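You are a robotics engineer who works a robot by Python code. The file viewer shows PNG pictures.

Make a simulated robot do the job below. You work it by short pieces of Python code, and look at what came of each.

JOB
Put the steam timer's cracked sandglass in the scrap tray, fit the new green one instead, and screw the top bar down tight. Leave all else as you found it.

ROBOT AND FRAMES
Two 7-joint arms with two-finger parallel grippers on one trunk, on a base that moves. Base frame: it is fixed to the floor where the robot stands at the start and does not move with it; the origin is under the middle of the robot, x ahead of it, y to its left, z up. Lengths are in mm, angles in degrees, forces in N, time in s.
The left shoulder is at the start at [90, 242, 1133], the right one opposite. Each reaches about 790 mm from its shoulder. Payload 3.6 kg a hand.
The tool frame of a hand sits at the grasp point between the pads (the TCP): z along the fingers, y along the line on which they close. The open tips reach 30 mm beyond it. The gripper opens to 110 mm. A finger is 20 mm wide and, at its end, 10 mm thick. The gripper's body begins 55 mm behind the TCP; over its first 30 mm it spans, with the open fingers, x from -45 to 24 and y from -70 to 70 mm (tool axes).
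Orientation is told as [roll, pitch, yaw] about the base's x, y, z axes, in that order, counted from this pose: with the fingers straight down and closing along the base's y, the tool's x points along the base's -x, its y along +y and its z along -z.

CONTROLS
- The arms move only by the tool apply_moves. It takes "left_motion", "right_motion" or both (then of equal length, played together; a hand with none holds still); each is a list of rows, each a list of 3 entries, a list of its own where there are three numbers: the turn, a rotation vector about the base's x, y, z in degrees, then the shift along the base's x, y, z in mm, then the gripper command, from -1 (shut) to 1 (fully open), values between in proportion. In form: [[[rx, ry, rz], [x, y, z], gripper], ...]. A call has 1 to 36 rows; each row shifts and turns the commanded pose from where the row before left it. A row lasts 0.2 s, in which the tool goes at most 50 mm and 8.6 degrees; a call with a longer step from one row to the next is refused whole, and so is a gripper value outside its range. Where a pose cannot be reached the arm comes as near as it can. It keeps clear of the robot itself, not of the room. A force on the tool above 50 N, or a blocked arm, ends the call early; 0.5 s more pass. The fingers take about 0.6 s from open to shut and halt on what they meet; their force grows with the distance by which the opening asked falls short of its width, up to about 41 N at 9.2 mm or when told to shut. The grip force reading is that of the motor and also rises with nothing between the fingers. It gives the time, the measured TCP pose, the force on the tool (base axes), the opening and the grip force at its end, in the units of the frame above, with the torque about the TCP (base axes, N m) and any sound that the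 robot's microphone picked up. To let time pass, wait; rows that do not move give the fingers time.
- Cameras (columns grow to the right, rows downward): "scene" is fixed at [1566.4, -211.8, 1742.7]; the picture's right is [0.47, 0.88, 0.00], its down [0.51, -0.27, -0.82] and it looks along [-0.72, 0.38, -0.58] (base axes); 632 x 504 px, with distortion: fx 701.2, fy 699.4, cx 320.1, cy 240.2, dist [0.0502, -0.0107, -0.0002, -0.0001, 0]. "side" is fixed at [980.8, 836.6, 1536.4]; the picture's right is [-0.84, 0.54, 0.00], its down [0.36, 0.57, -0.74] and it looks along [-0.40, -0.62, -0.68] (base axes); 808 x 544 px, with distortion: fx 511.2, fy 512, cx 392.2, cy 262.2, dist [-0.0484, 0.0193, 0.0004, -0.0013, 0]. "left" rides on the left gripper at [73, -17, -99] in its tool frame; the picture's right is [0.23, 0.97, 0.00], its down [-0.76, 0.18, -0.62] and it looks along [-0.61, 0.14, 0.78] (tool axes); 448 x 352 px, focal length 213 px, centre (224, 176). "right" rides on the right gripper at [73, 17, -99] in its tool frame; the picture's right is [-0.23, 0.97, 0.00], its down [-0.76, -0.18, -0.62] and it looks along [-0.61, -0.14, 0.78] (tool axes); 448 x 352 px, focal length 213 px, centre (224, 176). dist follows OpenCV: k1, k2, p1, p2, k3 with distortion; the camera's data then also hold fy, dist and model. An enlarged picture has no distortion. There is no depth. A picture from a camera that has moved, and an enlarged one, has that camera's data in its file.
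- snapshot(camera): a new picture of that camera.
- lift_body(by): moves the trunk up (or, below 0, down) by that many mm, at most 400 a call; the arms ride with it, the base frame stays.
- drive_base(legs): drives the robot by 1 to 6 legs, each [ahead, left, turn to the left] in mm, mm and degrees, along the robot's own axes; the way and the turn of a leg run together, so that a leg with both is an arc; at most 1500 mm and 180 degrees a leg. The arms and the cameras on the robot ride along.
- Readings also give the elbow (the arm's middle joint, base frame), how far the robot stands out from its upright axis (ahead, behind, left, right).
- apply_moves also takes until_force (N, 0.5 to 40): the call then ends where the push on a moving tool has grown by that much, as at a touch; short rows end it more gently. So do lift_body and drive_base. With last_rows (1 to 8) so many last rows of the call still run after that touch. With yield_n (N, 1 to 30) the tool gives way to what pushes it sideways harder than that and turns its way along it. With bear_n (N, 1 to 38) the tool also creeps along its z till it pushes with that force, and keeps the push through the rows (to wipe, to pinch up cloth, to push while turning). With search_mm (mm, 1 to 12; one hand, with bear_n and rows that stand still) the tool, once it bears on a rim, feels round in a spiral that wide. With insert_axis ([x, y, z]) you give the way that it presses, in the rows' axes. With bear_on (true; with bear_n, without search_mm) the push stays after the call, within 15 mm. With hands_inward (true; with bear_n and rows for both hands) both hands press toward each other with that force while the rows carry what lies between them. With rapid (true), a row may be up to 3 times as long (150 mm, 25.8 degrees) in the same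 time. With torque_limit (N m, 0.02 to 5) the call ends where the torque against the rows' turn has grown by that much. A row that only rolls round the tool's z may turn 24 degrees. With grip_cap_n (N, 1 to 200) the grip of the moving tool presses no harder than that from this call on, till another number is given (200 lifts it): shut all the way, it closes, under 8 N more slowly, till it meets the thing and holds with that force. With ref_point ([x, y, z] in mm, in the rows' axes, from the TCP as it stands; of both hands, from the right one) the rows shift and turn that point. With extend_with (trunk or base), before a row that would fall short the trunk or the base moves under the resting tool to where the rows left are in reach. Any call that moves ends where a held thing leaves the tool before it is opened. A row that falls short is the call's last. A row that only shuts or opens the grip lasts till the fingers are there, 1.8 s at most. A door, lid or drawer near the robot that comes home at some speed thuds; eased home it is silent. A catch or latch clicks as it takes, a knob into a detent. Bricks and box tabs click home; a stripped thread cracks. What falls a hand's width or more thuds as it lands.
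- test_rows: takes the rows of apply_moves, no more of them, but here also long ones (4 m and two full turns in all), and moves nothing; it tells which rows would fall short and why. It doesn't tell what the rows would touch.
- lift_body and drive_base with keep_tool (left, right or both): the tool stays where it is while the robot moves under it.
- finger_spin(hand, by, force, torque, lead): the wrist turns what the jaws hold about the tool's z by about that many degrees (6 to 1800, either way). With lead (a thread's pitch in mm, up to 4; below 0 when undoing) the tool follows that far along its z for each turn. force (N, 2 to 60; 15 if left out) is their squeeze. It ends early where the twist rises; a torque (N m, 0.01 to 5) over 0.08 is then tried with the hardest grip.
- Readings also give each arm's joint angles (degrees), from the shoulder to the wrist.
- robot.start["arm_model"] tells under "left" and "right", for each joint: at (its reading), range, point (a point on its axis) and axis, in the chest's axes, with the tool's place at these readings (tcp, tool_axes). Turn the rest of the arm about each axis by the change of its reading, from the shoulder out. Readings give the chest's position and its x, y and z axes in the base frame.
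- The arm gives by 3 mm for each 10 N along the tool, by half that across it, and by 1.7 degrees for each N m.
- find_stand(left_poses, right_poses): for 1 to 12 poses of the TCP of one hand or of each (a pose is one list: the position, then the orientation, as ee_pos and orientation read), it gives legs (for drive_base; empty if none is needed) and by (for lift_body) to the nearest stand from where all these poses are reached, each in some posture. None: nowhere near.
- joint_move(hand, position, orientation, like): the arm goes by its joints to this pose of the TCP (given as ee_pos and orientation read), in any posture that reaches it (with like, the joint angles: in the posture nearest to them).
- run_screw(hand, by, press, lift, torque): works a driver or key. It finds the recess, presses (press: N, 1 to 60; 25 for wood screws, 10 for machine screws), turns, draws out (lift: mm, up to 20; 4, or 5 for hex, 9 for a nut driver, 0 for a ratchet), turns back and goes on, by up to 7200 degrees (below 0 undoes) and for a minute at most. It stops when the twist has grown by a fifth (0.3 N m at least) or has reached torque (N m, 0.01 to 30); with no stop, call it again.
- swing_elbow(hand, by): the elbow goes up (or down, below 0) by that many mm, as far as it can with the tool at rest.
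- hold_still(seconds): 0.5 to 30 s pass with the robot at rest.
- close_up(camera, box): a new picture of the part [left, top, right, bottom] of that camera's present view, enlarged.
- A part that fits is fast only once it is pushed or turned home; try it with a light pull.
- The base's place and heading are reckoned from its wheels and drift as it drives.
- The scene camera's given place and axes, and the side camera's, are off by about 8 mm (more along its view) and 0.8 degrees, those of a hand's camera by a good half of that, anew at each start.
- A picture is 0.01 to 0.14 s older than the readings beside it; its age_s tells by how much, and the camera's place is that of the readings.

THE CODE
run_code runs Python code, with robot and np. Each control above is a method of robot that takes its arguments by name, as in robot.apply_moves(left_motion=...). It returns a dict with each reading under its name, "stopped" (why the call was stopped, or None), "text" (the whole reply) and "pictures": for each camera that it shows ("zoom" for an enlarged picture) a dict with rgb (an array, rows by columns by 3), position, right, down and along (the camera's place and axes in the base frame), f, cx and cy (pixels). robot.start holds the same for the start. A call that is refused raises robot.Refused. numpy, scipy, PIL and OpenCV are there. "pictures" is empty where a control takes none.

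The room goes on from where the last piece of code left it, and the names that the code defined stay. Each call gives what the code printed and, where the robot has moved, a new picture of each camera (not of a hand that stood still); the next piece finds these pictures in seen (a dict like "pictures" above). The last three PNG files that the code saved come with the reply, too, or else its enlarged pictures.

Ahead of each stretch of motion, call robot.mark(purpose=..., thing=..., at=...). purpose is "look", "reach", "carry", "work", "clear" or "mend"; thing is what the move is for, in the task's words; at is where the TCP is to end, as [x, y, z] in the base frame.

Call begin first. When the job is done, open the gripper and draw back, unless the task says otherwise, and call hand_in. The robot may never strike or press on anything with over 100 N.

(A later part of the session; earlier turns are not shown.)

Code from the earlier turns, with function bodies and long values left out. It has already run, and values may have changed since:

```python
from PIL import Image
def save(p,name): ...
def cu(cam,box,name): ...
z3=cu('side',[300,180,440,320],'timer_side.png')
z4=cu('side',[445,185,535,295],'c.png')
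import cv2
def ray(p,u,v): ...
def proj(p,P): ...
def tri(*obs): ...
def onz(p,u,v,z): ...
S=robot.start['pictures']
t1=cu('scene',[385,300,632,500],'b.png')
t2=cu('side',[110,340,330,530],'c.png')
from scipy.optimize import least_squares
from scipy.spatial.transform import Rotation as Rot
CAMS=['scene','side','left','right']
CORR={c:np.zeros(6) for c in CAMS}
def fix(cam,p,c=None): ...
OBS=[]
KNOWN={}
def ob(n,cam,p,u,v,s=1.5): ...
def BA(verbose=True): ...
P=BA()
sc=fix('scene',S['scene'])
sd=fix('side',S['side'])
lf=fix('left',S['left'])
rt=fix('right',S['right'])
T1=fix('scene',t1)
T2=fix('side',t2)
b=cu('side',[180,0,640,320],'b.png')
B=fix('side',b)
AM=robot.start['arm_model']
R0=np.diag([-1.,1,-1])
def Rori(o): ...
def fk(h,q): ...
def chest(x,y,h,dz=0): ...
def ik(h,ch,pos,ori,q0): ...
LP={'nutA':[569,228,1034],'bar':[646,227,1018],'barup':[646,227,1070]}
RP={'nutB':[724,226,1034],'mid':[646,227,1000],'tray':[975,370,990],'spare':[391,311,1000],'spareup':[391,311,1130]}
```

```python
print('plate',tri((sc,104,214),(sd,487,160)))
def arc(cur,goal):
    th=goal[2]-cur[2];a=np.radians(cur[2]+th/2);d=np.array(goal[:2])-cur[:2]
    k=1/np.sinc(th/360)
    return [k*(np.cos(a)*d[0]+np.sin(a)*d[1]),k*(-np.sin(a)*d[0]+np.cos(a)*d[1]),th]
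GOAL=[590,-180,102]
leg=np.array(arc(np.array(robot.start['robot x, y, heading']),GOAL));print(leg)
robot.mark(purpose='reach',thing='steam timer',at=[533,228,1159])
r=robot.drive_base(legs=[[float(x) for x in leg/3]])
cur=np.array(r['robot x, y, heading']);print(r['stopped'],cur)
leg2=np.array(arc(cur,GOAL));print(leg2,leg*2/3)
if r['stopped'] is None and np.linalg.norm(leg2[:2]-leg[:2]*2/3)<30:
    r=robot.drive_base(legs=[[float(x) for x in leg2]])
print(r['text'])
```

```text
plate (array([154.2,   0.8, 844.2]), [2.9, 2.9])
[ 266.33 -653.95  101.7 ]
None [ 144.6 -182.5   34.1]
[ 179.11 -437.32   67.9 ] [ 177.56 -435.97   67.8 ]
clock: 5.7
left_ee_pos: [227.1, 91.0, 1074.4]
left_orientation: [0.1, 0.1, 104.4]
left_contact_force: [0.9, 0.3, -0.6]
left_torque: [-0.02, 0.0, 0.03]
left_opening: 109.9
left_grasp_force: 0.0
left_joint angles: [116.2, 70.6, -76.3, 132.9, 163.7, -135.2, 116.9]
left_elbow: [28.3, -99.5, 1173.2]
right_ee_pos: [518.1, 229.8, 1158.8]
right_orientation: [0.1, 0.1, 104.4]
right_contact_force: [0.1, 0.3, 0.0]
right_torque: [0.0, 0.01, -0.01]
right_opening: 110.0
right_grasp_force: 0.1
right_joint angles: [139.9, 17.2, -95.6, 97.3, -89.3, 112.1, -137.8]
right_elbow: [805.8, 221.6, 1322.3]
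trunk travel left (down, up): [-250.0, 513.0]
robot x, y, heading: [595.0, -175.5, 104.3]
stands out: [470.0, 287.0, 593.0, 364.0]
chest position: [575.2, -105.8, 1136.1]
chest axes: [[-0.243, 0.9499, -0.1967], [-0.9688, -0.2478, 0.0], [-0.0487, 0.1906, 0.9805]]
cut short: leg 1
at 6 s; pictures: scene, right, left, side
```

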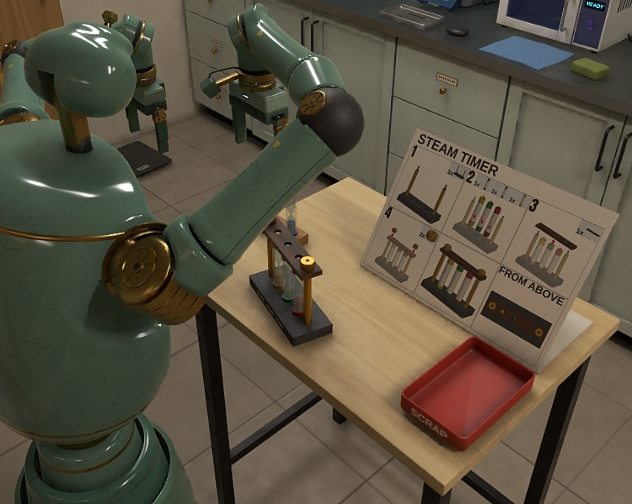

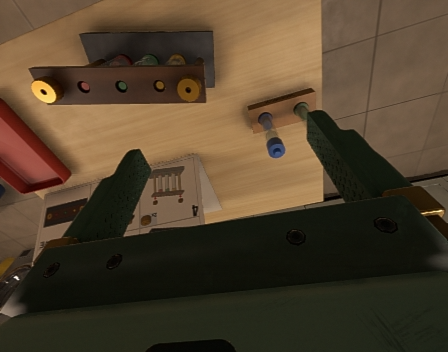

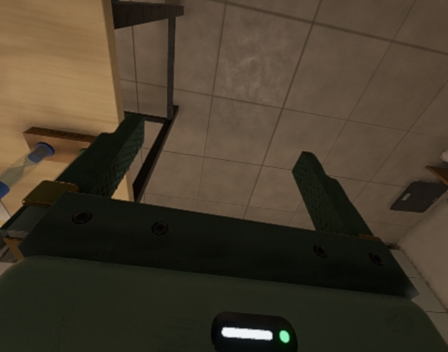

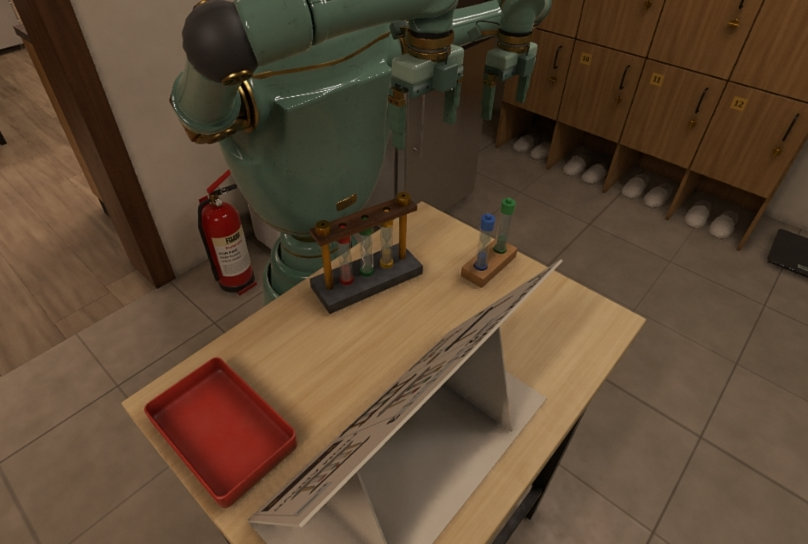

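```python
print(r['stopped'],[k for k in r])
st1=r
h1=cu('right',[20,10,225,150],'a.png')
g5=cu('side',[375,30,545,160],'b.png')
z3b=cu('side',[300,180,440,320],'d.png')
h2=cu('right',[230,70,340,170],'c.png')
ga=cv2.cvtColor(z3['rgb'].astype(np.uint8),cv2.COLOR_RGB2GRAY).astype(np.float32)[330:540,160:640]
gb=cv2.cvtColor(z3b['rgb'].astype(np.uint8),cv2.COLOR_RGB2GRAY).astype(np.float32)[330:540,160:640]
print('shift',cv2.phaseCorrelate(ga,gb,cv2.createHanningWindow(ga.shape[::-1],cv2.CV_32F)))
import os;os.remove('d.png')
for n in('nutA(yellow)','nutB(red)','holeG','barcorner B+y top','bar A+y top'):print(n,proj(fix('right',h1),P[n]))
print(proj(fix('right',h2),P['btip']))
for h in('left','right'):
    R=Rori(r[h+'_orientation']);print(h,[proj(fix('side',g5),r[h+'_ee_pos']+R@[-10,dy,30]).round(0) for dy in(-64,-55,55,64)])
```

```text
None ['stopped', 'text', 'clock', 'left_ee_pos', 'left_orientation', 'left_contact_force', 'left_torque', 'left_opening', 'left_grasp_force', 'left_joint angles', 'left_elbow', 'right_ee_pos', 'right_orientation', 'right_contact_force', 'right_torque', 'right_opening', 'right_grasp_force', 'right_joint angles', 'right_elbow', 'trunk travel left (down, up)', 'robot x, y, heading', 'stands out', 'chest position', 'chest axes', 'cut short', 'pictures']
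shift ((0.18114862258784115, 0.08608028032179504), 0.8200997763209873)
nutA(yellow) [339.78 191.18]
nutB(red) [ 13.1  178.01]
holeG [192.46 174.54]
barcorner B+y top [ 24.65 208.27]
bar A+y top [379.79 221.37]
[156.03 300.18]
left [array([514., 368.]), array([524., 362.]), array([643., 293.]), array([653., 288.])]
right [array([193., 494.]), array([209., 485.]), array([386., 387.]), array([399., 379.])]
at 6 s; pictures: a.png, b.png, c.png
```

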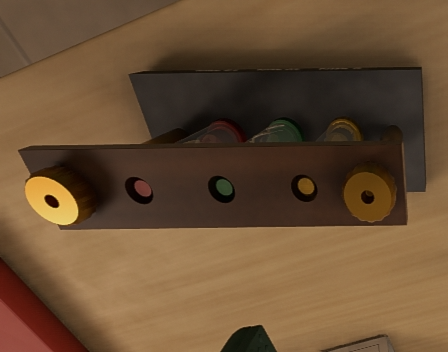

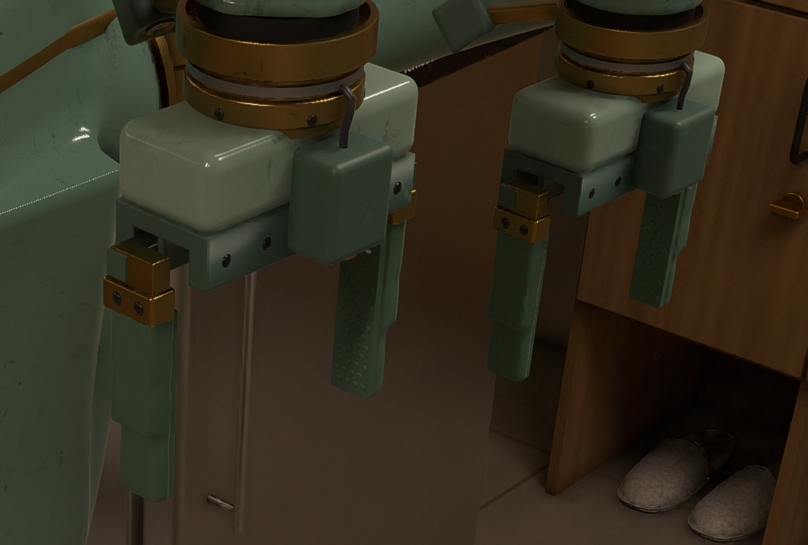

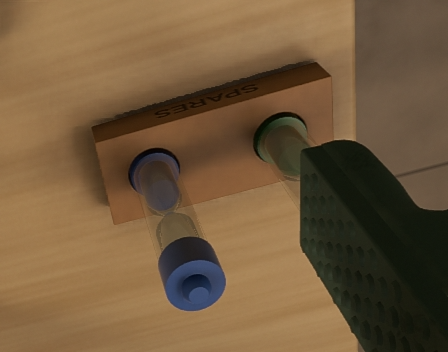

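```python
DR=np.zeros(3)
def Dapply(d,X):
    c=np.array([595,-175,0.]);return Rot.from_euler('z',d[2],degrees=True).apply(np.array(X,float)-c)+c+[d[0],d[1],0]
def fix(cam,p,c=None,d=None):
    c=CORR[cam] if c is None else c; d=DR if d is None else d
    R=np.array([p['right'],p['down'],p['along']],float).T
    R2=R@Rot.from_rotvec(np.radians(c[:3])).as_matrix();pos=np.array(p['position'])+R@c[3:]
    if cam in('scene','side') or p.get('old'):
        R2=Rot.from_euler('z',d[2],degrees=True).as_matrix()@R2;pos=Dapply(d,pos)
    q=dict(p);q['right'],q['down'],q['along']=R2.T;q['position']=pos
    return q
OBS[:]=[o for o in OBS if not(o[0]=='base A-y top' and o[1]=='right')]
for o in OBS:o[2]['old']=True
KNOWN2={}
def BA(show=None):
    global DR
    names=sorted({o[0] for o in OBS if o[0] not in KNOWN and o[0] not in KNOWN2})
    X0=[tri(*[(fix(o[1],o[2]),o[3],o[4]) for o in OBS if o[0]==n])[0] for n in names]
    def unpack(x): return {c:x[6*i:6*i+6] for i,c in enumerate(CAMS)},x[24:27],{**{k:Dapply(x[24:27],v) for k,v in KNOWN.items()},**KNOWN2,**{n:x[27+3*i:30+3*i] for i,n in enumerate(names)}}
    def res(x):
        C,d,P=unpack(x);r=[];cache={}
        for n,cam,p,u,v,s in OBS:
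            key=(cam,p['f'],p['cx'],p['cy'],tuple(p['position']))
            if key not in cache: cache[key]=fix(cam,p,C[cam],d)
            r+=list((proj(cache[key],P[n])-[u,v])/s)
        for c in CAMS:
            k=1 if c in('scene','side') else .55
            r+=list(C[c]/(k*np.array([.5,.5,.5,5,5,8])))
        r+=list(d/[30,30,3])
        return np.array(r)
    s=least_squares(res,np.concatenate([CORR[c] for c in CAMS]+[DR]+X0),loss='soft_l1',f_scale=2,max_nfev=40)
    C,DR,P=unpack(s.x);CORR.update(C)
    sd=np.sqrt(np.diag(np.linalg.inv(s.jac.T@s.jac)))
    for c in CAMS: print(c,C[c])
    print('drift',DR)
    for i,n in enumerate(names):
        if show is None or n in show: print(n,P[n].round(1),sd[27+3*i:30+3*i].round(1))
    r=res(s.x)
    for i,o in enumerate(OBS):
        if np.abs(r[2*i:2*i+2]).max()>1.8: print('  bad',o[0],o[1],r[2*i:2*i+2]*o[5])
    return P
for n,uv in {'nutA(yellow)':(368,197),'nutB(red)':(52,201),'holeG':(221.5,189),'holeY':(304,188),'holeR':(139,190),'barcorner B+y top':(62,230),'bar A+y top':(407,225),'barcorner B-y top':(18,150),'bar A-y top':(402,146),'base B-y top':(129,74),'base A-y top':(422,69),'base A+y top':(426,191)}.items(): ob(n,'right',h1,*uv,s=1.2)
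ob('btip','right',h2,199,295);ob('rack far-y top','right',h2,96,142);ob('rack far+y top','right',h2,114,224);ob('rack near-y top','right',h2,331,76)
for h,uvs in(('right',[(154,503),(172,497),(367,399),(382,390)]),('left',[(517,382),(529,377),(659,308),(669,301)])):
    R=Rori(st1[h+'_orientation'])
    for dy,uv in zip((-64,-55,55,64),uvs):
        KNOWN2[f'{h}1{dy}']=st1[h+'_ee_pos']+R@[-10,dy,30];ob(f'{h}1{dy}','side',g5,*uv,s=4)
P=BA()
```

```text
scene [-0.4   0.69 -0.12  0.03 -2.15  4.27]
side [-0.03  0.07 -0.17  0.8   1.34 -0.05]
left [ 0.04  0.16 -0.05 -1.57  1.13 -3.18]
right [-0.28  0.    0.01  2.25  0.13  5.75]
drift [6.88 3.38 2.78]
bar A+y top [ 538.4  249.  1003.8] [1.  1.2 0.8]
bar A-y top [ 539.8  210.2 1002.5] [1.1 1.1 0.9]
barcorner B+y top [ 727.3  256.3 1002.7] [1.2 1.6 1. ]
barcorner B-y top [ 728.8  216.2 1003.1] [1.2 1.6 1. ]
base A+y bot [532.8 269.6 853.3] [1.  1.3 1.1]
base A+y top [532.9 269.2 873.6] [1.  1.2 1. ]
base A-y top [534.9 189.7 874.8] [1.1 1.2 1.4]
base B+y bot [731.7 276.1 852.8] [1.3 1.8 1.4]
base B+y top [731.  276.5 874.2] [1.3 1.8 1.4]
base B-y top [734.4 196.6 874.4] [1.3 1.7 1.2]
btip [437.9 323.7 995. ] [0.8 1.  0.8]
gtip [375.3 303.7 995.4] [0.9 1.  0.8]
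holeG [ 633.7  232.6 1003.2] [1.1 1.4 0.9]
holeR [ 676.7  234.  1003.1] [1.1 1.5 1. ]
holeY [ 590.9  231.2 1003.1] [1.  1.3 0.9]
nutA(yellow) [ 555.9  230.2 1019.2] [1.  1.2 0.8]
nutB(red) [ 711.4  235.4 1019.2] [1.2 1.6 1. ]
rack far+y bot [455.  355.3 850.3] [1.1 1.2 1.2]
rack far+y top [456.5 355.4 873.8] [1.  1.1 1. ]
rack far-y top [471.2 308.4 873.4] [0.9 1.2 1.1]
rack near+y top [343.  319.4 873.8] [1.1 1.1 1.2]
rack near-y top [357.9 272.2 874.5] [0.9 1.  1.2]
tab far-y [1087.   281.5  847.8] [2.  2.9 2.1]
tab near+y [244.8 562.9 849.6] [2.1 1.8 2.1]
tab near-y [404.1  63.  848. ] [1.5 1.3 1.7]
at 6 s; pictures: none, as the robot has not moved
```

```python
def circ(img,p,c,rad,col=(0,255,255)):
    q=np.array([proj(p,np.array(c)+rad*np.array([np.cos(t),np.sin(t),0])) for t in np.linspace(0,2*np.pi,60)])
    cv2.polylines(img,[(q*16).astype(np.int32)],True,col,1,cv2.LINE_AA,4)
NA=P['nutA(yellow)'].copy();NB=P['nutB(red)'].copy();MID=(NA+NB)/2
zz=robot.close_up(camera='side',box=[305,205,400,300])['pictures']['zoom'];Z=fix('side',zz);img=np.ascontiguousarray(zz['rgb']).astype(np.uint8).copy()
circ(img,Z,[*NB[:2],1019],12);circ(img,Z,[*NB[:2],1003],12);circ(img,Z,[*NB[:2],1011],13,(255,0,255))
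circ(img,Z,[*MID[:2],1003],6.5);circ(img,Z,[*MID[:2],874],12.5);circ(img,Z,[*MID[:2],968],12);circ(img,Z,[*MID[:2],996],4);circ(img,Z,[*NB[:2],874],7)
Image.fromarray(img).save('a.png')
Z=fix('side',z4);img=np.ascontiguousarray(z4['rgb']).astype(np.uint8).copy();G=P['gtip']
for z,rad in((995.4,4),(988,12),(968,12),(874,13)):circ(img,Z,[G[0],G[1],z],rad)
Image.fromarray(img).save('b.png')
last=st1
def G_(w): return float(np.clip(w/55-1,-1,1))
def rounded(pts,rad):
    pts=[np.array(p,float) for p in pts];out=[pts[0]]
    for i in range(1,len(pts)-1):
        a,b,c=pts[i-1],pts[i],pts[i+1];la,lc=np.linalg.norm(a-b),np.linalg.norm(c-b)
        ra=min(rad,la*.5);rc=min(rad,lc*.5);p0=b+(a-b)/la*ra;p2=b+(c-b)/lc*rc
        out+=[(1-t)**2*p0+2*t*(1-t)*b+t*t*p2 for t in np.linspace(0,1,12)]
    return np.array(out+[pts[-1]])
def path(h,wps,ori,g,step=35,rad=30,n=None,turn=(0,1),g0=None,start=None):
    p0,o0=(np.array(last[h+'_ee_pos']),last[h+'_orientation']) if start is None else start
    C=rounded([p0]+list(wps),rad);s=np.r_[0,np.cumsum(np.linalg.norm(np.diff(C,axis=0),axis=1))]
    rv=np.zeros(3) if ori is None else np.degrees(Rot.from_matrix(Rori(ori)@Rori(o0).T).as_rotvec())
    if n is None: n=max(2,int(np.ceil(max(s[-1]/step,np.linalg.norm(rv)/8.3/(turn[1]-turn[0]))))+2)
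    w=np.ones(n)
    if n>=4: w[0]=w[-1]=.35;w[1]=w[-2]=.75
    u=np.r_[0,np.cumsum(w)]/w.sum()
    X=np.array([np.interp(u*s[-1],s,C[:,k]) for k in range(3)]).T
    ur=np.clip((u-turn[0])/(turn[1]-turn[0]),0,1)
    return [[(rv*(ur[i+1]-ur[i])).tolist(),(X[i+1]-X[i]).tolist(),float(g if g0 is None else g0+(g-g0)*min(1,u[i+1]*1.3))] for i in range(n)]
def still(g,n): return [[[0,0,0],[0,0,0],float(g)] for _ in range(n)]
def rep(r,hs=('left','right')):
    print('t',r['clock'],'stopped:',r['stopped'],{k:v for k,v in r.items() if k not in robot.start})
    for h in hs: print(' ',h,r[h+'_ee_pos'],r[h+'_orientation'],'F',r[h+'_contact_force'],'T',r[h+'_torque'],'open',r[h+'_opening'],'grip',r[h+'_grasp_force'],'q',np.round(r[h+'_joint angles']))
def go(left=None,right=None,**k):
    global last
    a={}
    if left and right:
        n=max(len(left),len(right));left=left+still(left[-1][2],n-len(left));right=right+still(right[-1][2],n-len(right))
    if left:a['left_motion']=left
    if right:a['right_motion']=right
    last=robot.apply_moves(**a,**k);rep(last,[x[:-7] for x in a]);return last
rows=path('right',[[NB[0]-10,NB[1],1110],[NB[0],NB[1],1066]],[0,0,2],G_(46),g0=1)
print(len(rows),robot.test_rows(right_motion=rows)['text'])
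```

```text
15 every row is in reach
at 6 s; pictures: scene, side, a.png, b.png
```

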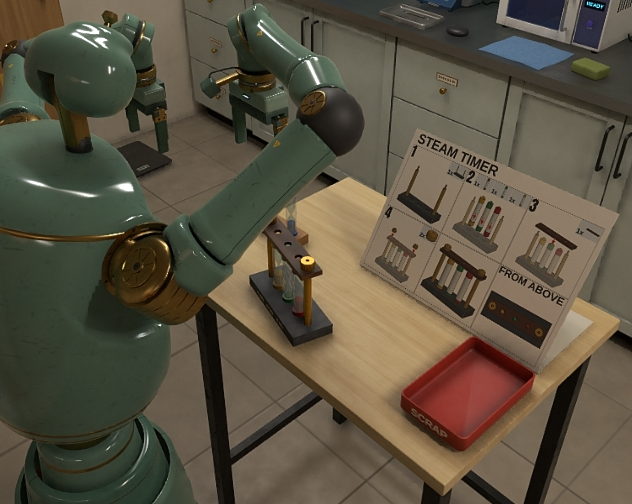

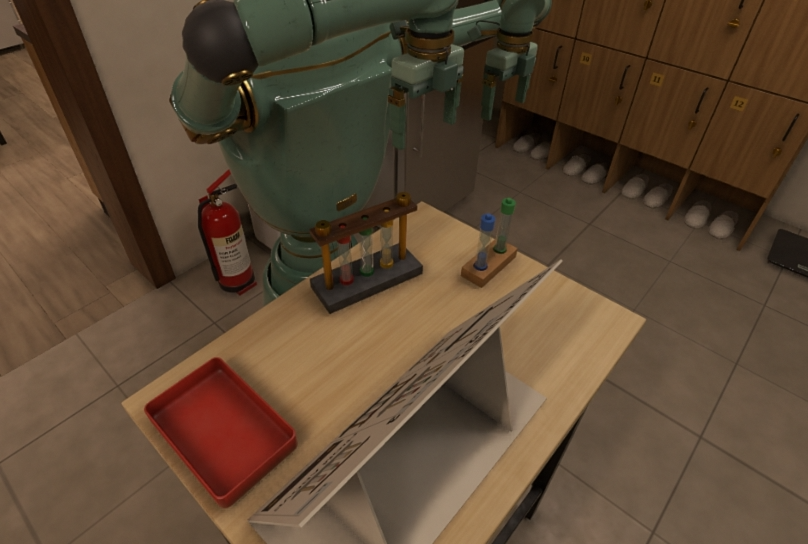

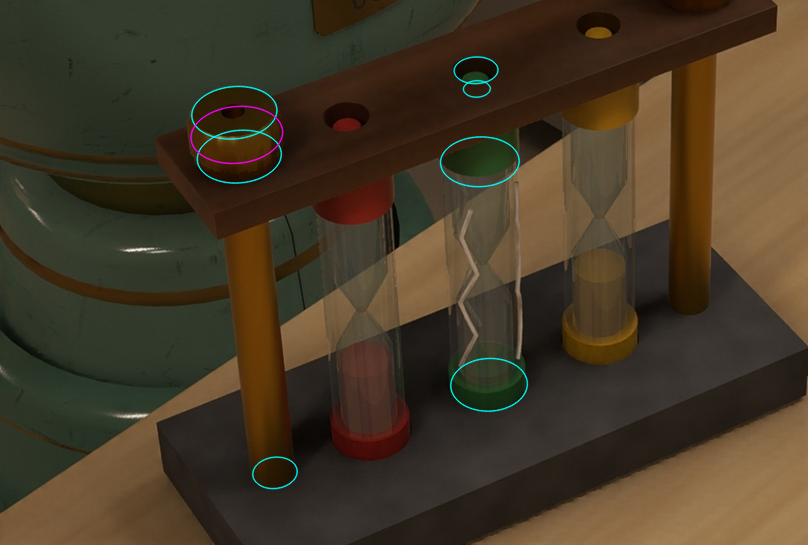

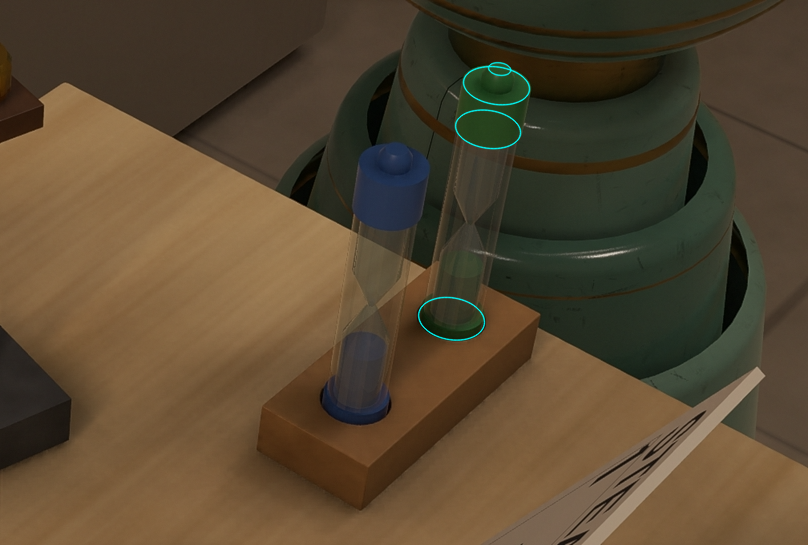

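```python
robot.mark(purpose='reach',thing='top bar nut at the red end',at=[float(NB[0]),float(NB[1]),1035])
r=go(right=rows)
h3=cu('right',[160,90,300,220],'a.png')
g6=cu('side',[275,150,375,250],'b.png')
print([proj(fix('right',h3),P[n]) for n in('nutB(red)','holeR','holeG')])
```

```text
t 9.0 stopped: None {"right joints allow a turn about the tool's z of": [210.0, -130.0]}
  right [712.2, 233.8, 1065.7] [-0.4, -0.1, 2.0] F [0.5, -0.6, 0.7] T [-0.01, 0.0, 0.02] open 45.9 grip 0.1 q [ 137.   56. -104.  130. -100.  109.  -41.]
[array([199.75, 110.47]), array([167.6 , -40.49]), array([ 112.56, -257.4 ])]
at 9 s; pictures: scene, right, side, a.png, b.png
```

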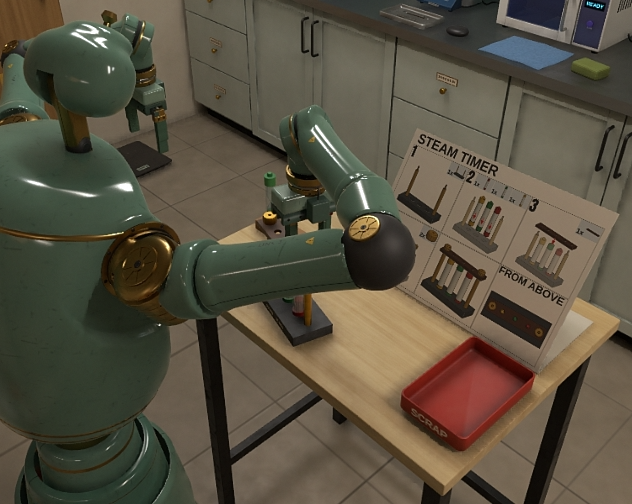

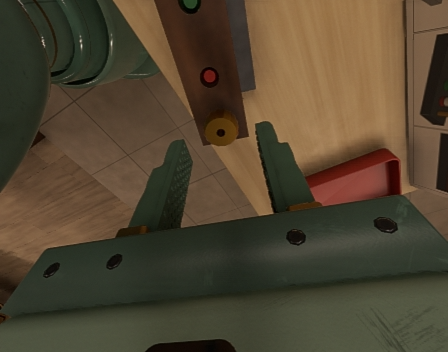

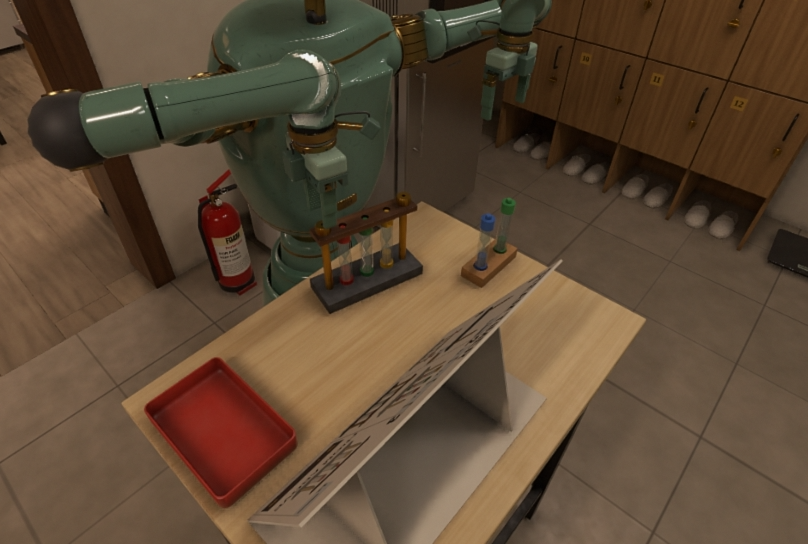

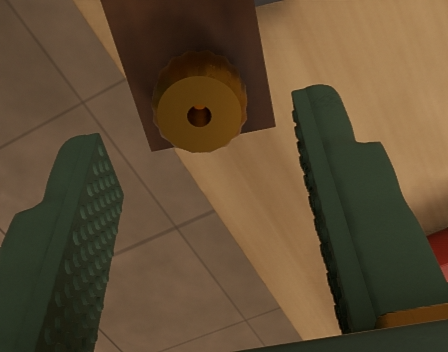

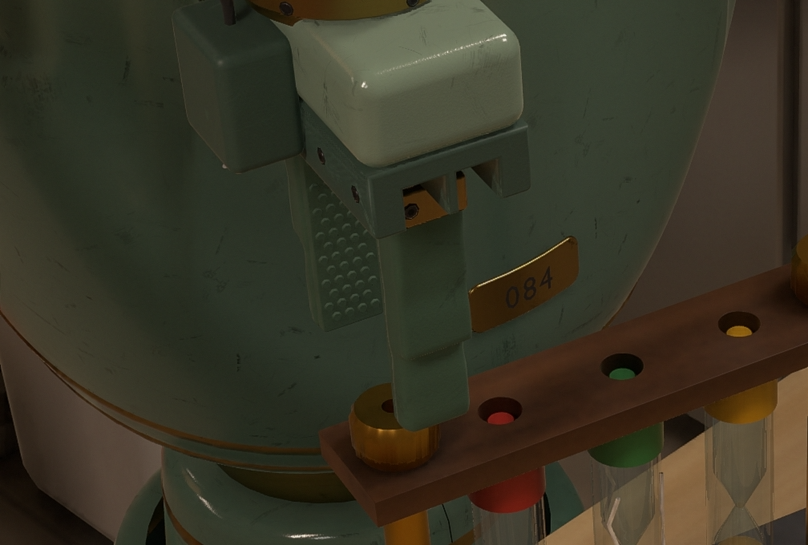

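```python
st2=last
ob('nutB(red)','right',h3,199.5,115.5,1);ob('barcorner B+y top','right',h3,275,127);ob('barcorner B-y top','right',h3,150,152)
ob('holeR','right',seen['right'],209.3,76.8,.7)
def tp(st,h,v): return np.array(st[h+'_ee_pos'])+Rori(st[h+'_orientation'])@np.array(v,float)
for i,(v,cam,pic,uv,s) in enumerate((([10,-23,30],'right',h3,(100,133),3),([-10,-23,30],'right',h3,(124,196),3),([10,23,30],'right',h3,(291,91),3),
   ([-10,-23,30],'side',g6,(327,332),3),([0,32,30],'side',g6,(435,424),4))):
    KNOWN2[f'f2{i}']=tp(st2,'right',v);print(proj(fix(cam,pic),KNOWN2[f'f2{i}']),uv);ob(f'f2{i}',cam,pic,*uv,s)
P=BA(['nutA(yellow)','nutB(red)','holeG','holeR','gtip','barcorner B+y top','barcorner B-y top'])
print(h3['position'],Rori(st2['right_orientation']).T@(h3['position']-st2['right_ee_pos']),Rori(st1['right_orientation']).T@(h1['position']-st1['right_ee_pos']))
```

```text
[ 90.41 129.34] (100, 133)
[116.96 195.1 ] (124, 196)
[278.11  89.06] (291, 91)
[319.46 329.67] (327, 332)
[432.05 417.87] (435, 424)
scene [-0.41  0.7  -0.09 -0.32 -2.28  4.55]
side [-0.04  0.08 -0.14  0.36  0.95  0.05]
left [ 0.03  0.14 -0.03 -1.69  1.18 -3.39]
right [-0.21  0.05  0.28  0.5  -0.19  5.13]
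drift [5.85 2.31 2.56]
barcorner B+y top [ 728.1  254.1 1002.9] [0.5 0.5 0.8]
barcorner B-y top [ 729.3  214.3 1003.3] [0.5 0.5 0.7]
gtip [376.3 303.3 995.5] [0.7 0.7 0.7]
holeG [ 634.5  231.2 1003.5] [0.5 0.5 0.8]
holeR [ 677.1  232.4 1003.2] [0.4 0.4 0.8]
nutA(yellow) [ 556.8  229.  1019.4] [0.5 0.5 0.6]
nutB(red) [ 711.9  233.7 1019.3] [0.4 0.4 0.7]
  bad f22 right [-6.88  0.52]
[ 637.2  250.4 1164.9] [ 74.2   18.51 -99.46] [ 73.98  15.51 -99.74]
at 9 s; pictures: none, as the robot has not moved
```

```python
NA=P['nutA(yellow)'].copy();NB=P['nutB(red)'].copy();MID=(NA+NB)/2
r=go(right=path('right',[[712.0,233.8,1035.0]],None,G_(38),n=4))
st3=r;h4=cu('right',[160,100,300,230],'a.png')
robot.mark(purpose='work',thing='top bar nut at the red end',at=[712,234,1035])
last=robot.finger_spin(hand='right',by=-15,force=20,torque=0.5,lead=-1.5);print(last['text'])
h5=cu('right',[160,100,300,230],'b.png')
z3c=cu('side',[300,180,440,320],'c.png')
def baseshift(z):
    gb=cv2.cvtColor(z['rgb'].astype(np.uint8),cv2.COLOR_RGB2GRAY).astype(np.float32);g0=cv2.cvtColor(z3b['rgb'].astype(np.uint8),cv2.COLOR_RGB2GRAY).astype(np.float32)
    return [np.round(cv2.phaseCorrelate(g0[s].copy(),gb[s].copy(),cv2.createHanningWindow(g0[s].shape[::-1],cv2.CV_32F))[0],1) for s in(np.s_[420:544,180:320],np.s_[280:400,540:670])]
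print(baseshift(z3c))
```

```text
t 10.3 stopped: None {"right joints allow a turn about the tool's z of": [210.0, -130.0]}
  right [710.1, 235.6, 1033.7] [-0.4, -0.1, 2.0] F [-0.6, -0.7, -0.3] T [0.0, 0.02, -0.01] open 37.7 grip 0.1 q [ 133.   56. -105.  133. -103.  106.  -37.]
clock: 12.9
left_ee_pos: [227.0, 90.7, 1074.5]
left_orientation: [0.1, 0.0, 104.4]
left_contact_force: [0.0, 0.7, 0.0]
left_mean force: [-0.01, -0.21, 0.43]
left_torque: [0.04, 0.02, -0.02]
left_opening: 109.9
left_grasp_force: 0.0
left_joint angles: [116.3, 70.6, -76.3, 132.9, 163.8, -135.2, 116.9]
left_elbow: [30.9, -96.2, 1172.4]
right_ee_pos: [711.3, 234.2, 1034.8]
right_orientation: [0.0, 0.1, 17.0]
right_contact_force: [1.0, -0.3, -0.5]
right_mean force: [-0.18, 0.8, -0.69]
right_torque: [-0.02, -0.02, -0.02]
right_opening: 38.6
right_grasp_force: 0.1
right_joint angles: [131.5, 56.7, -103.2, 133.2, -103.6, 106.7, -52.4]
right_elbow: [995.4, 200.3, 1226.0]
trunk travel left (down, up): [-250.0, 513.0]
robot x, y, heading: [594.8, -175.7, 104.3]
stands out: [426.0, 287.0, 593.0, 553.0]
chest position: [574.4, -106.7, 1136.1]
chest axes: [[-0.2427, 0.95, -0.1966], [-0.9689, -0.2475, 0.0], [-0.0487, 0.1905, 0.9805]]
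fingers rolled: -15.0
strokes: 1
[array([1.1, 2. ]), array([ 0.6, -0. ])]
at 13 s; pictures: scene, right, side, a.png, b.png, c.png
```

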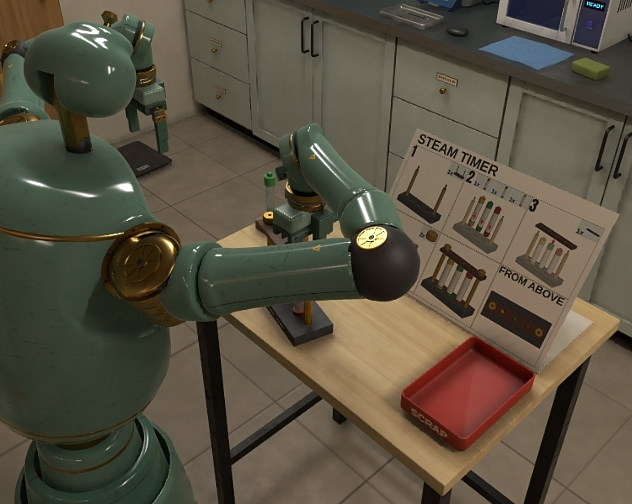

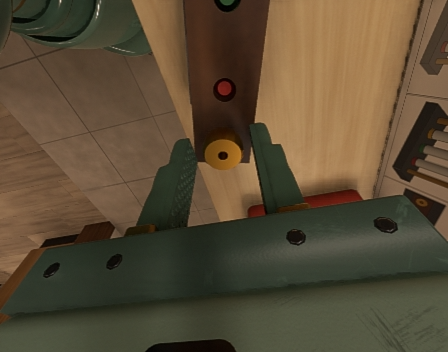

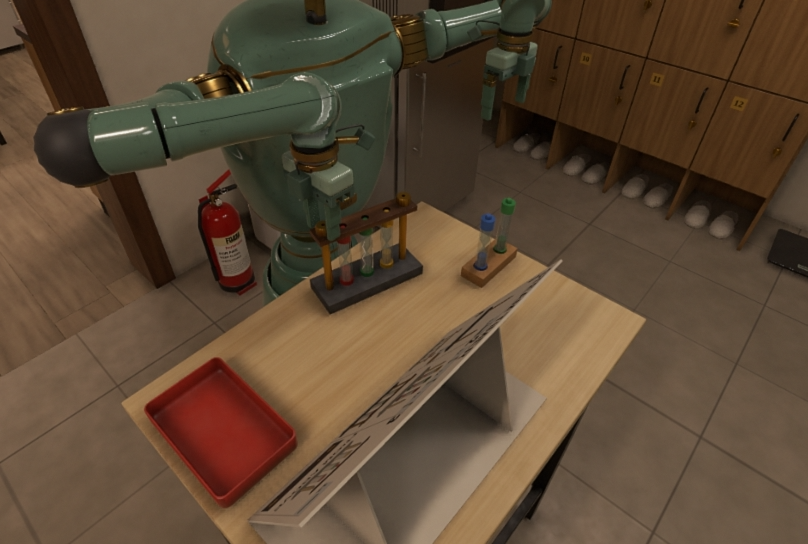

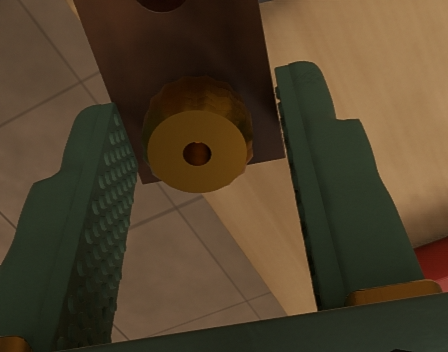

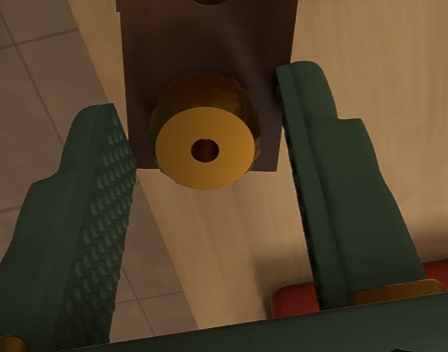

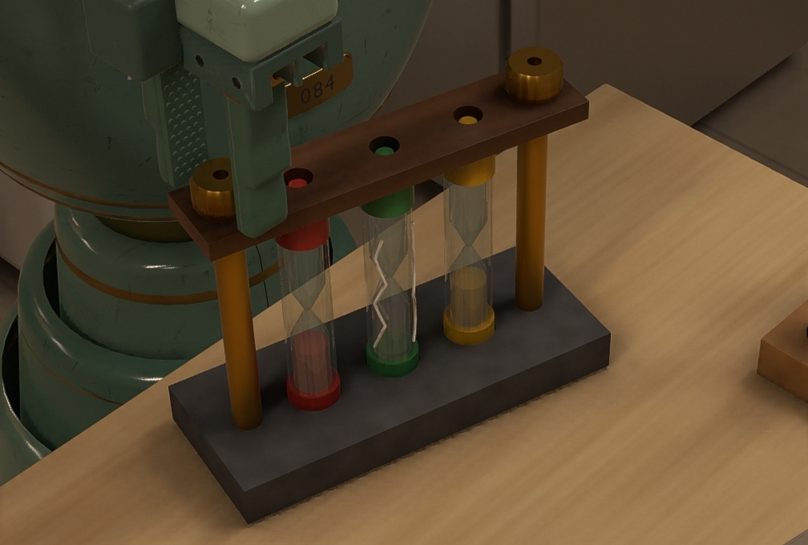

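```python
last=robot.finger_spin(hand='right',by=-360,force=20,torque=0.5,lead=-1.5);rep(last,['right'])
h6=cu('right',[160,100,300,230],'b.png')
z3d=cu('side',[300,180,440,320],'c.png');print(baseshift(z3d))
```

```text
t 31.0 stopped: None {'left_mean force': [0.13, -0.13, 0.12], 'right_mean force': [0.07, 0.0, -1.2], 'fingers rolled': -360.0, 'strokes': 4}
  right [711.9, 233.8, 1036.7] [-0.4, -0.5, 17.1] F [-0.4, 0.0, -0.4] T [0.0, 0.02, 0.02] open 38.6 grip 0.0 q [ 120.   57.  -90.  133. -111.  117.  -55.]
[array([0.5, 1.3]), array([ 0.5, -0.1])]
at 31 s; pictures: scene, side, b.png, c.png
```

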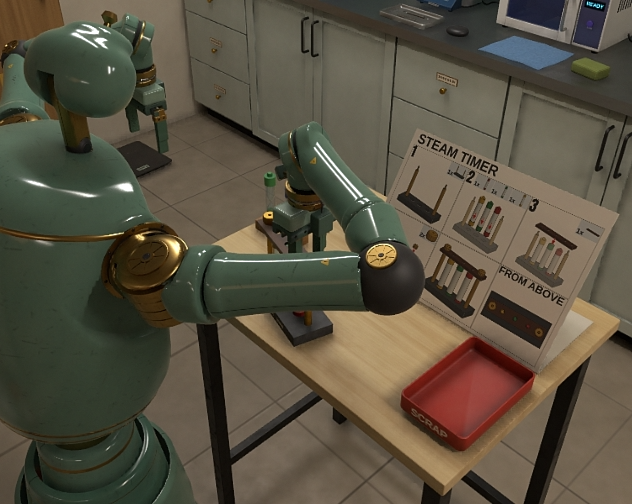

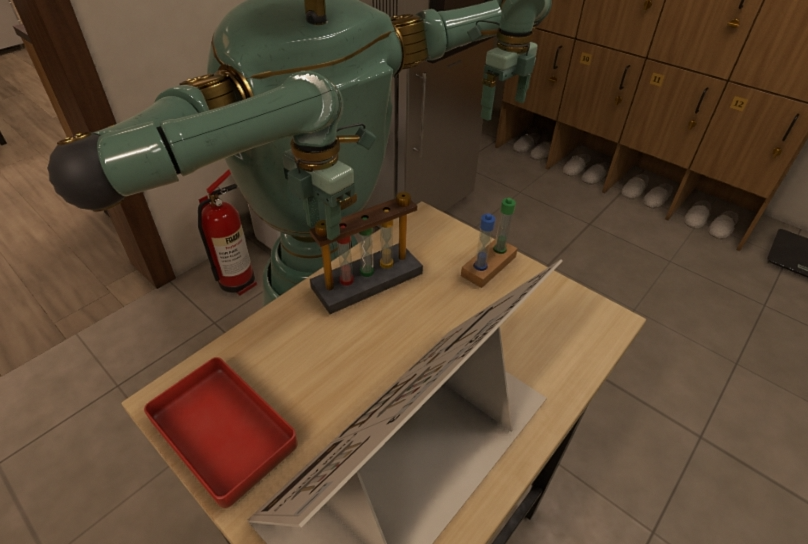

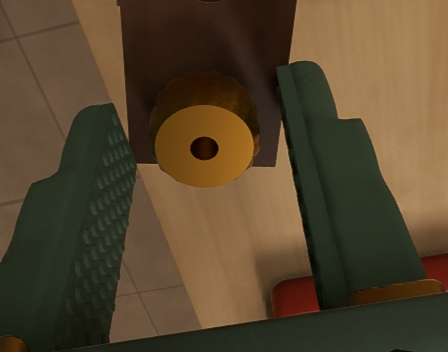

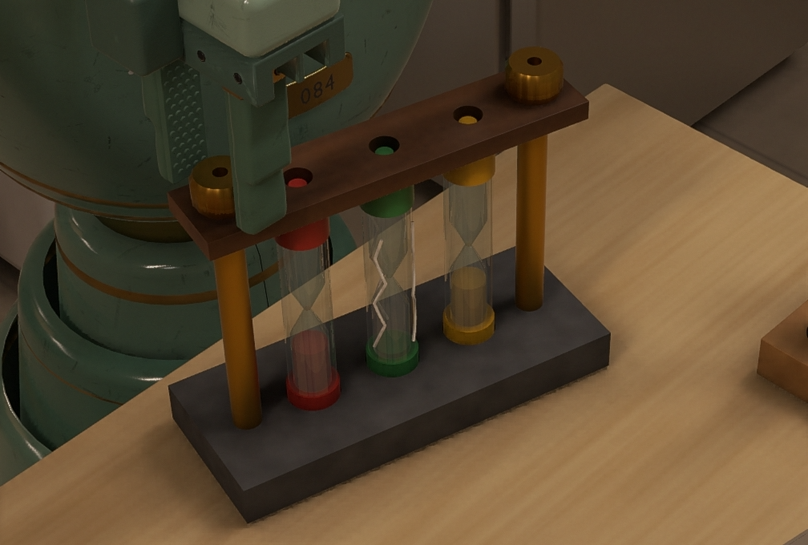

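```python
def tm(pa,pb,c,hw=9,sr=14,up=8):
    A=cv2.resize(pa['rgb'].astype(np.float32)[c[1]-hw:c[1]+hw+1,c[0]-hw:c[0]+hw+1],None,fx=up,fy=up,interpolation=cv2.INTER_CUBIC)
    Bm=cv2.resize(pb['rgb'].astype(np.float32)[c[1]-hw-sr:c[1]+hw+sr+1,c[0]-hw-sr:c[0]+hw+sr+1],None,fx=up,fy=up,interpolation=cv2.INTER_CUBIC)
    m=cv2.matchTemplate(Bm,A,cv2.TM_CCOEFF_NORMED);_,v,_,l=cv2.minMaxLoc(m);return np.array(l)/up-sr,round(v,2)
Z=fix('side',z3);print('px per mm z',proj(Z,NB+[0,0,1])-proj(Z,NB))
print(tm(z3c,z3d,(219,174)),tm(z3c,z3d,(209,245)),tm(z3,z3d,(219,173)),tm(z3,z3d,(209,245)))
last=robot.finger_spin(hand='right',by=-1800,force=15,torque=0.3,lead=-1.0);rep(last,['right'])
h7=cu('right',[160,100,300,230],'b.png')
z3e=cu('side',[300,180,440,320],'c.png');print(baseshift(z3e))
```

```text
px per mm z [-0.21 -1.89]
(array([-0.62, -2.38]), 0.99) (array([-0.62, -0.62]), 0.98) (array([ 0.25, -0.75]), 0.98) (array([1.38, 3.12]), 0.51)
t 78.9 stopped: it has come off its thread and is still held {'fingers rolled': -1180.0, 'strokes': 8}
  right [713.0, 235.7, 1044.9] [0.0, -0.5, 118.2] F [-0.1, -0.3, -0.2] T [-0.02, 0.04, -0.01] open 24.4 grip 12.8 q [ 122.   58.  -91.  133. -109.  116. -157.]
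[array([5.9, 1. ]), array([-1.1, -1. ])]
at 79 s; pictures: scene, right, side, b.png, c.png
```

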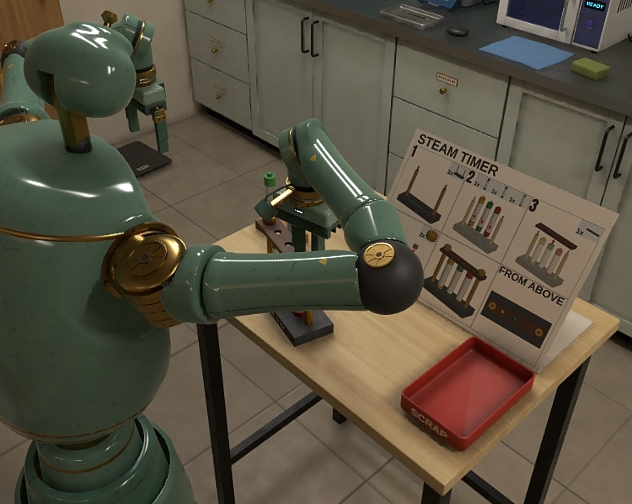

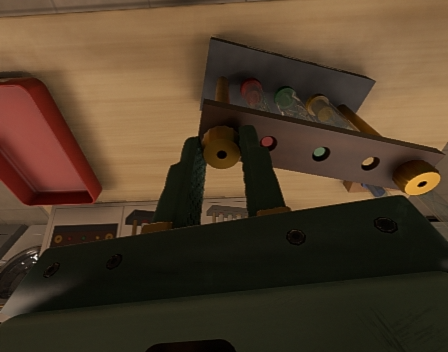

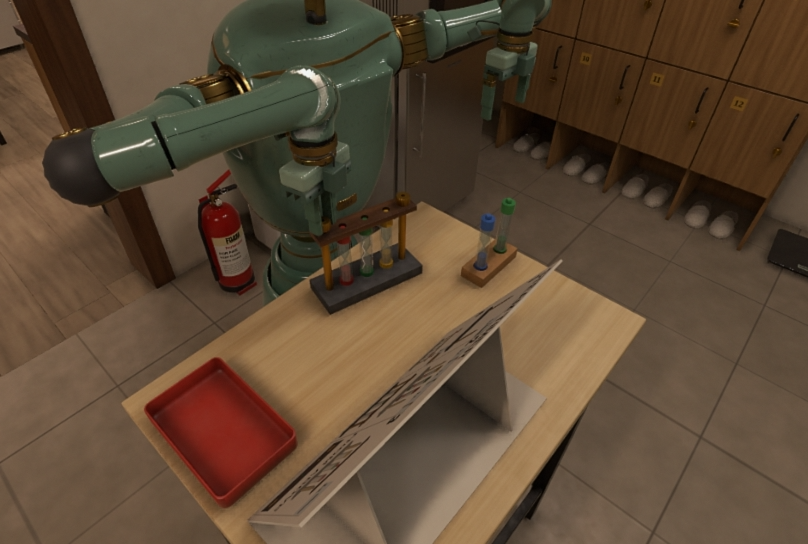

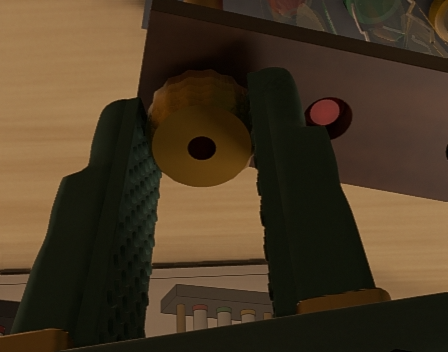

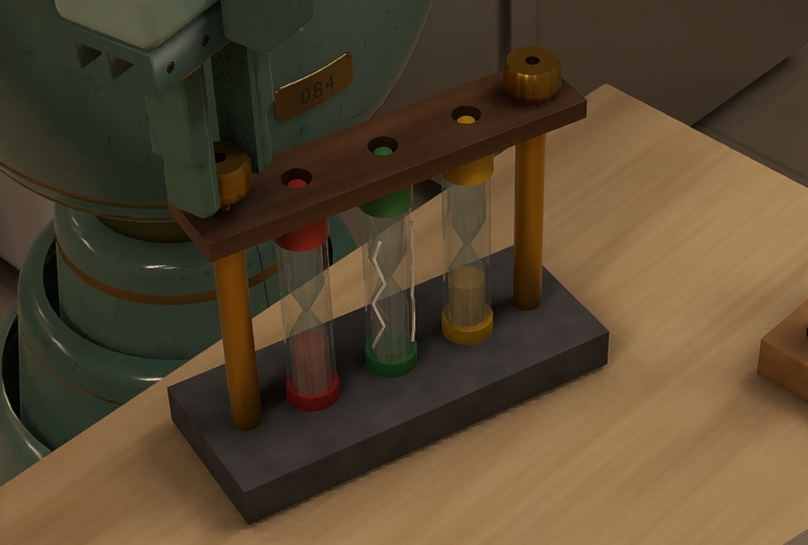

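```python
stB=last;h7full=seen['right']
SB=np.array([840,290,882.])
robot.mark(purpose='carry',thing='top bar nut at the red end',at=SB.tolist())
p=np.array(last['right_ee_pos'])
rows=path('right',[[p[0],p[1],1080],[SB[0],SB[1],1075],[SB[0],SB[1],892]],[0,0,107],-1,step=32,rad=40)
print(np.round([x[1] for x in rows],1));t=robot.test_rows(right_motion=rows)['text'];print(t)
if 'every row' in t:
    r=go(right=rows,grip_cap_n=15)
    if r['stopped'] is None:
        r=go(right=[[[0,0,0],[0,0,-2],-1]]*8,until_force=3)
h8=cu('right',[160,100,300,230],'b.png')
```

```text
[[  0.    0.   10.4]
 [  7.3   3.1  19. ]
 [ 26.7  11.4   4.3]
 [ 27.2  11.6  -1. ]
 [ 27.2  11.6  -1.1]
 [ 25.8  11.   -7.9]
 [ 12.3   5.2 -25.5]
 [  0.5   0.2 -29.6]
 [  0.    0.  -29.6]
 [  0.    0.  -29.6]
 [  0.    0.  -29.6]
 [  0.    0.  -22.2]
 [  0.    0.  -10.4]]
right hand would fall short: row 5, 6 (row 5: joint 1, 7 at its end (1 is at the shoulder); short by 6.0 mm and 0.0 degrees; another posture of the arm reaches the last pose; with extend_with the robot looks for a place from which the rows are in reach)
at 79 s; pictures: scene, side, b.png
```

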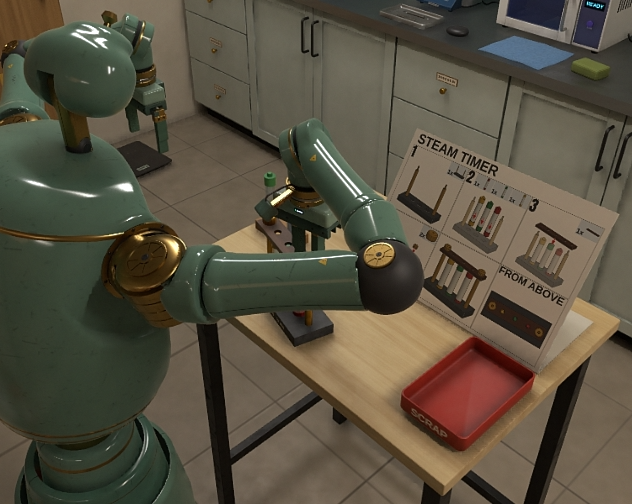

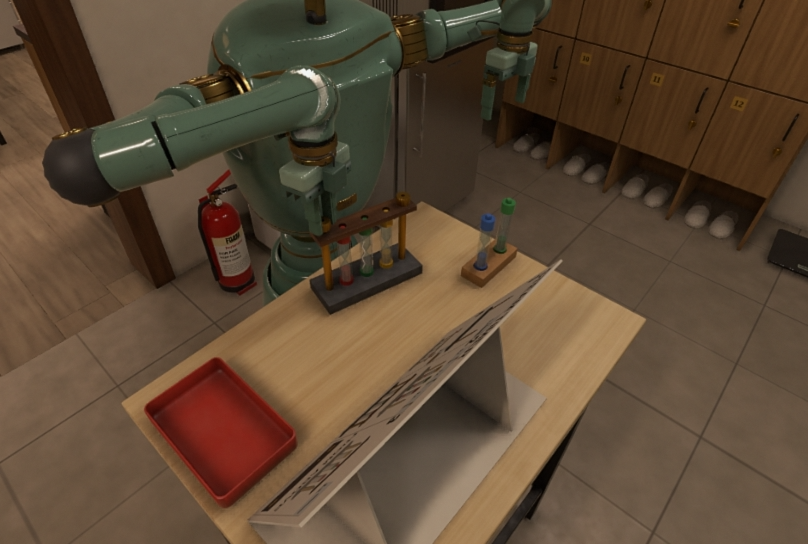

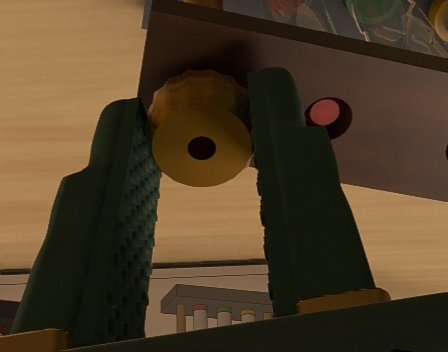

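```python
rows=path('right',[[p[0],p[1],1082],[SB[0],SB[1],1075],[SB[0],SB[1],892]],[0,0,75],-1,step=32,rad=40,turn=(0.04,0.6))
t=robot.test_rows(right_motion=rows)['text'];print(t)
if 'every row' in t:
    r=go(right=rows,grip_cap_n=15)
    if r['stopped'] is None:
        r=go(right=[[[0,0,0],[0,0,-2],-1]]*8,until_force=3)
h8=cu('right',[160,100,300,230],'b.png')
z3f=cu('side',[295,205,365,275],'c.png')
```

```text
every row is in reach
t 82.7 stopped: None {"right joints allow a turn about the tool's z of": [310.0, -40.0]}
  right [839.9, 289.2, 893.2] [-0.2, 0.0, 74.9] F [-0.3, 0.0, -1.1] T [0.02, -0.01, 0.0] open 24.4 grip 12.1 q [ 104.   80. -103.  127. -126.   98. -133.]
t 84.6 stopped: stopped in row 7 (right hand): the force on the tool changed by as much as was asked; the commanded pose now lies on the row's line, as far along as the tool got {"right joints allow a turn about the tool's z of": [310.0, -40.0], 'stopped in row 7 (right hand)': "the force on the tool changed by as much as was asked; the commanded pose now lies on the row's line, as far along as the tool got"}
  right [840.2, 290.2, 883.8] [-0.2, 0.0, 74.9] F [0.5, -0.5, -1.1] T [0.02, -0.01, 0.06] open 24.4 grip 12.3 q [ 103.   79. -104.  126. -126.   96. -132.]
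at 85 s; pictures: scene, right, side, b.png, c.png
```

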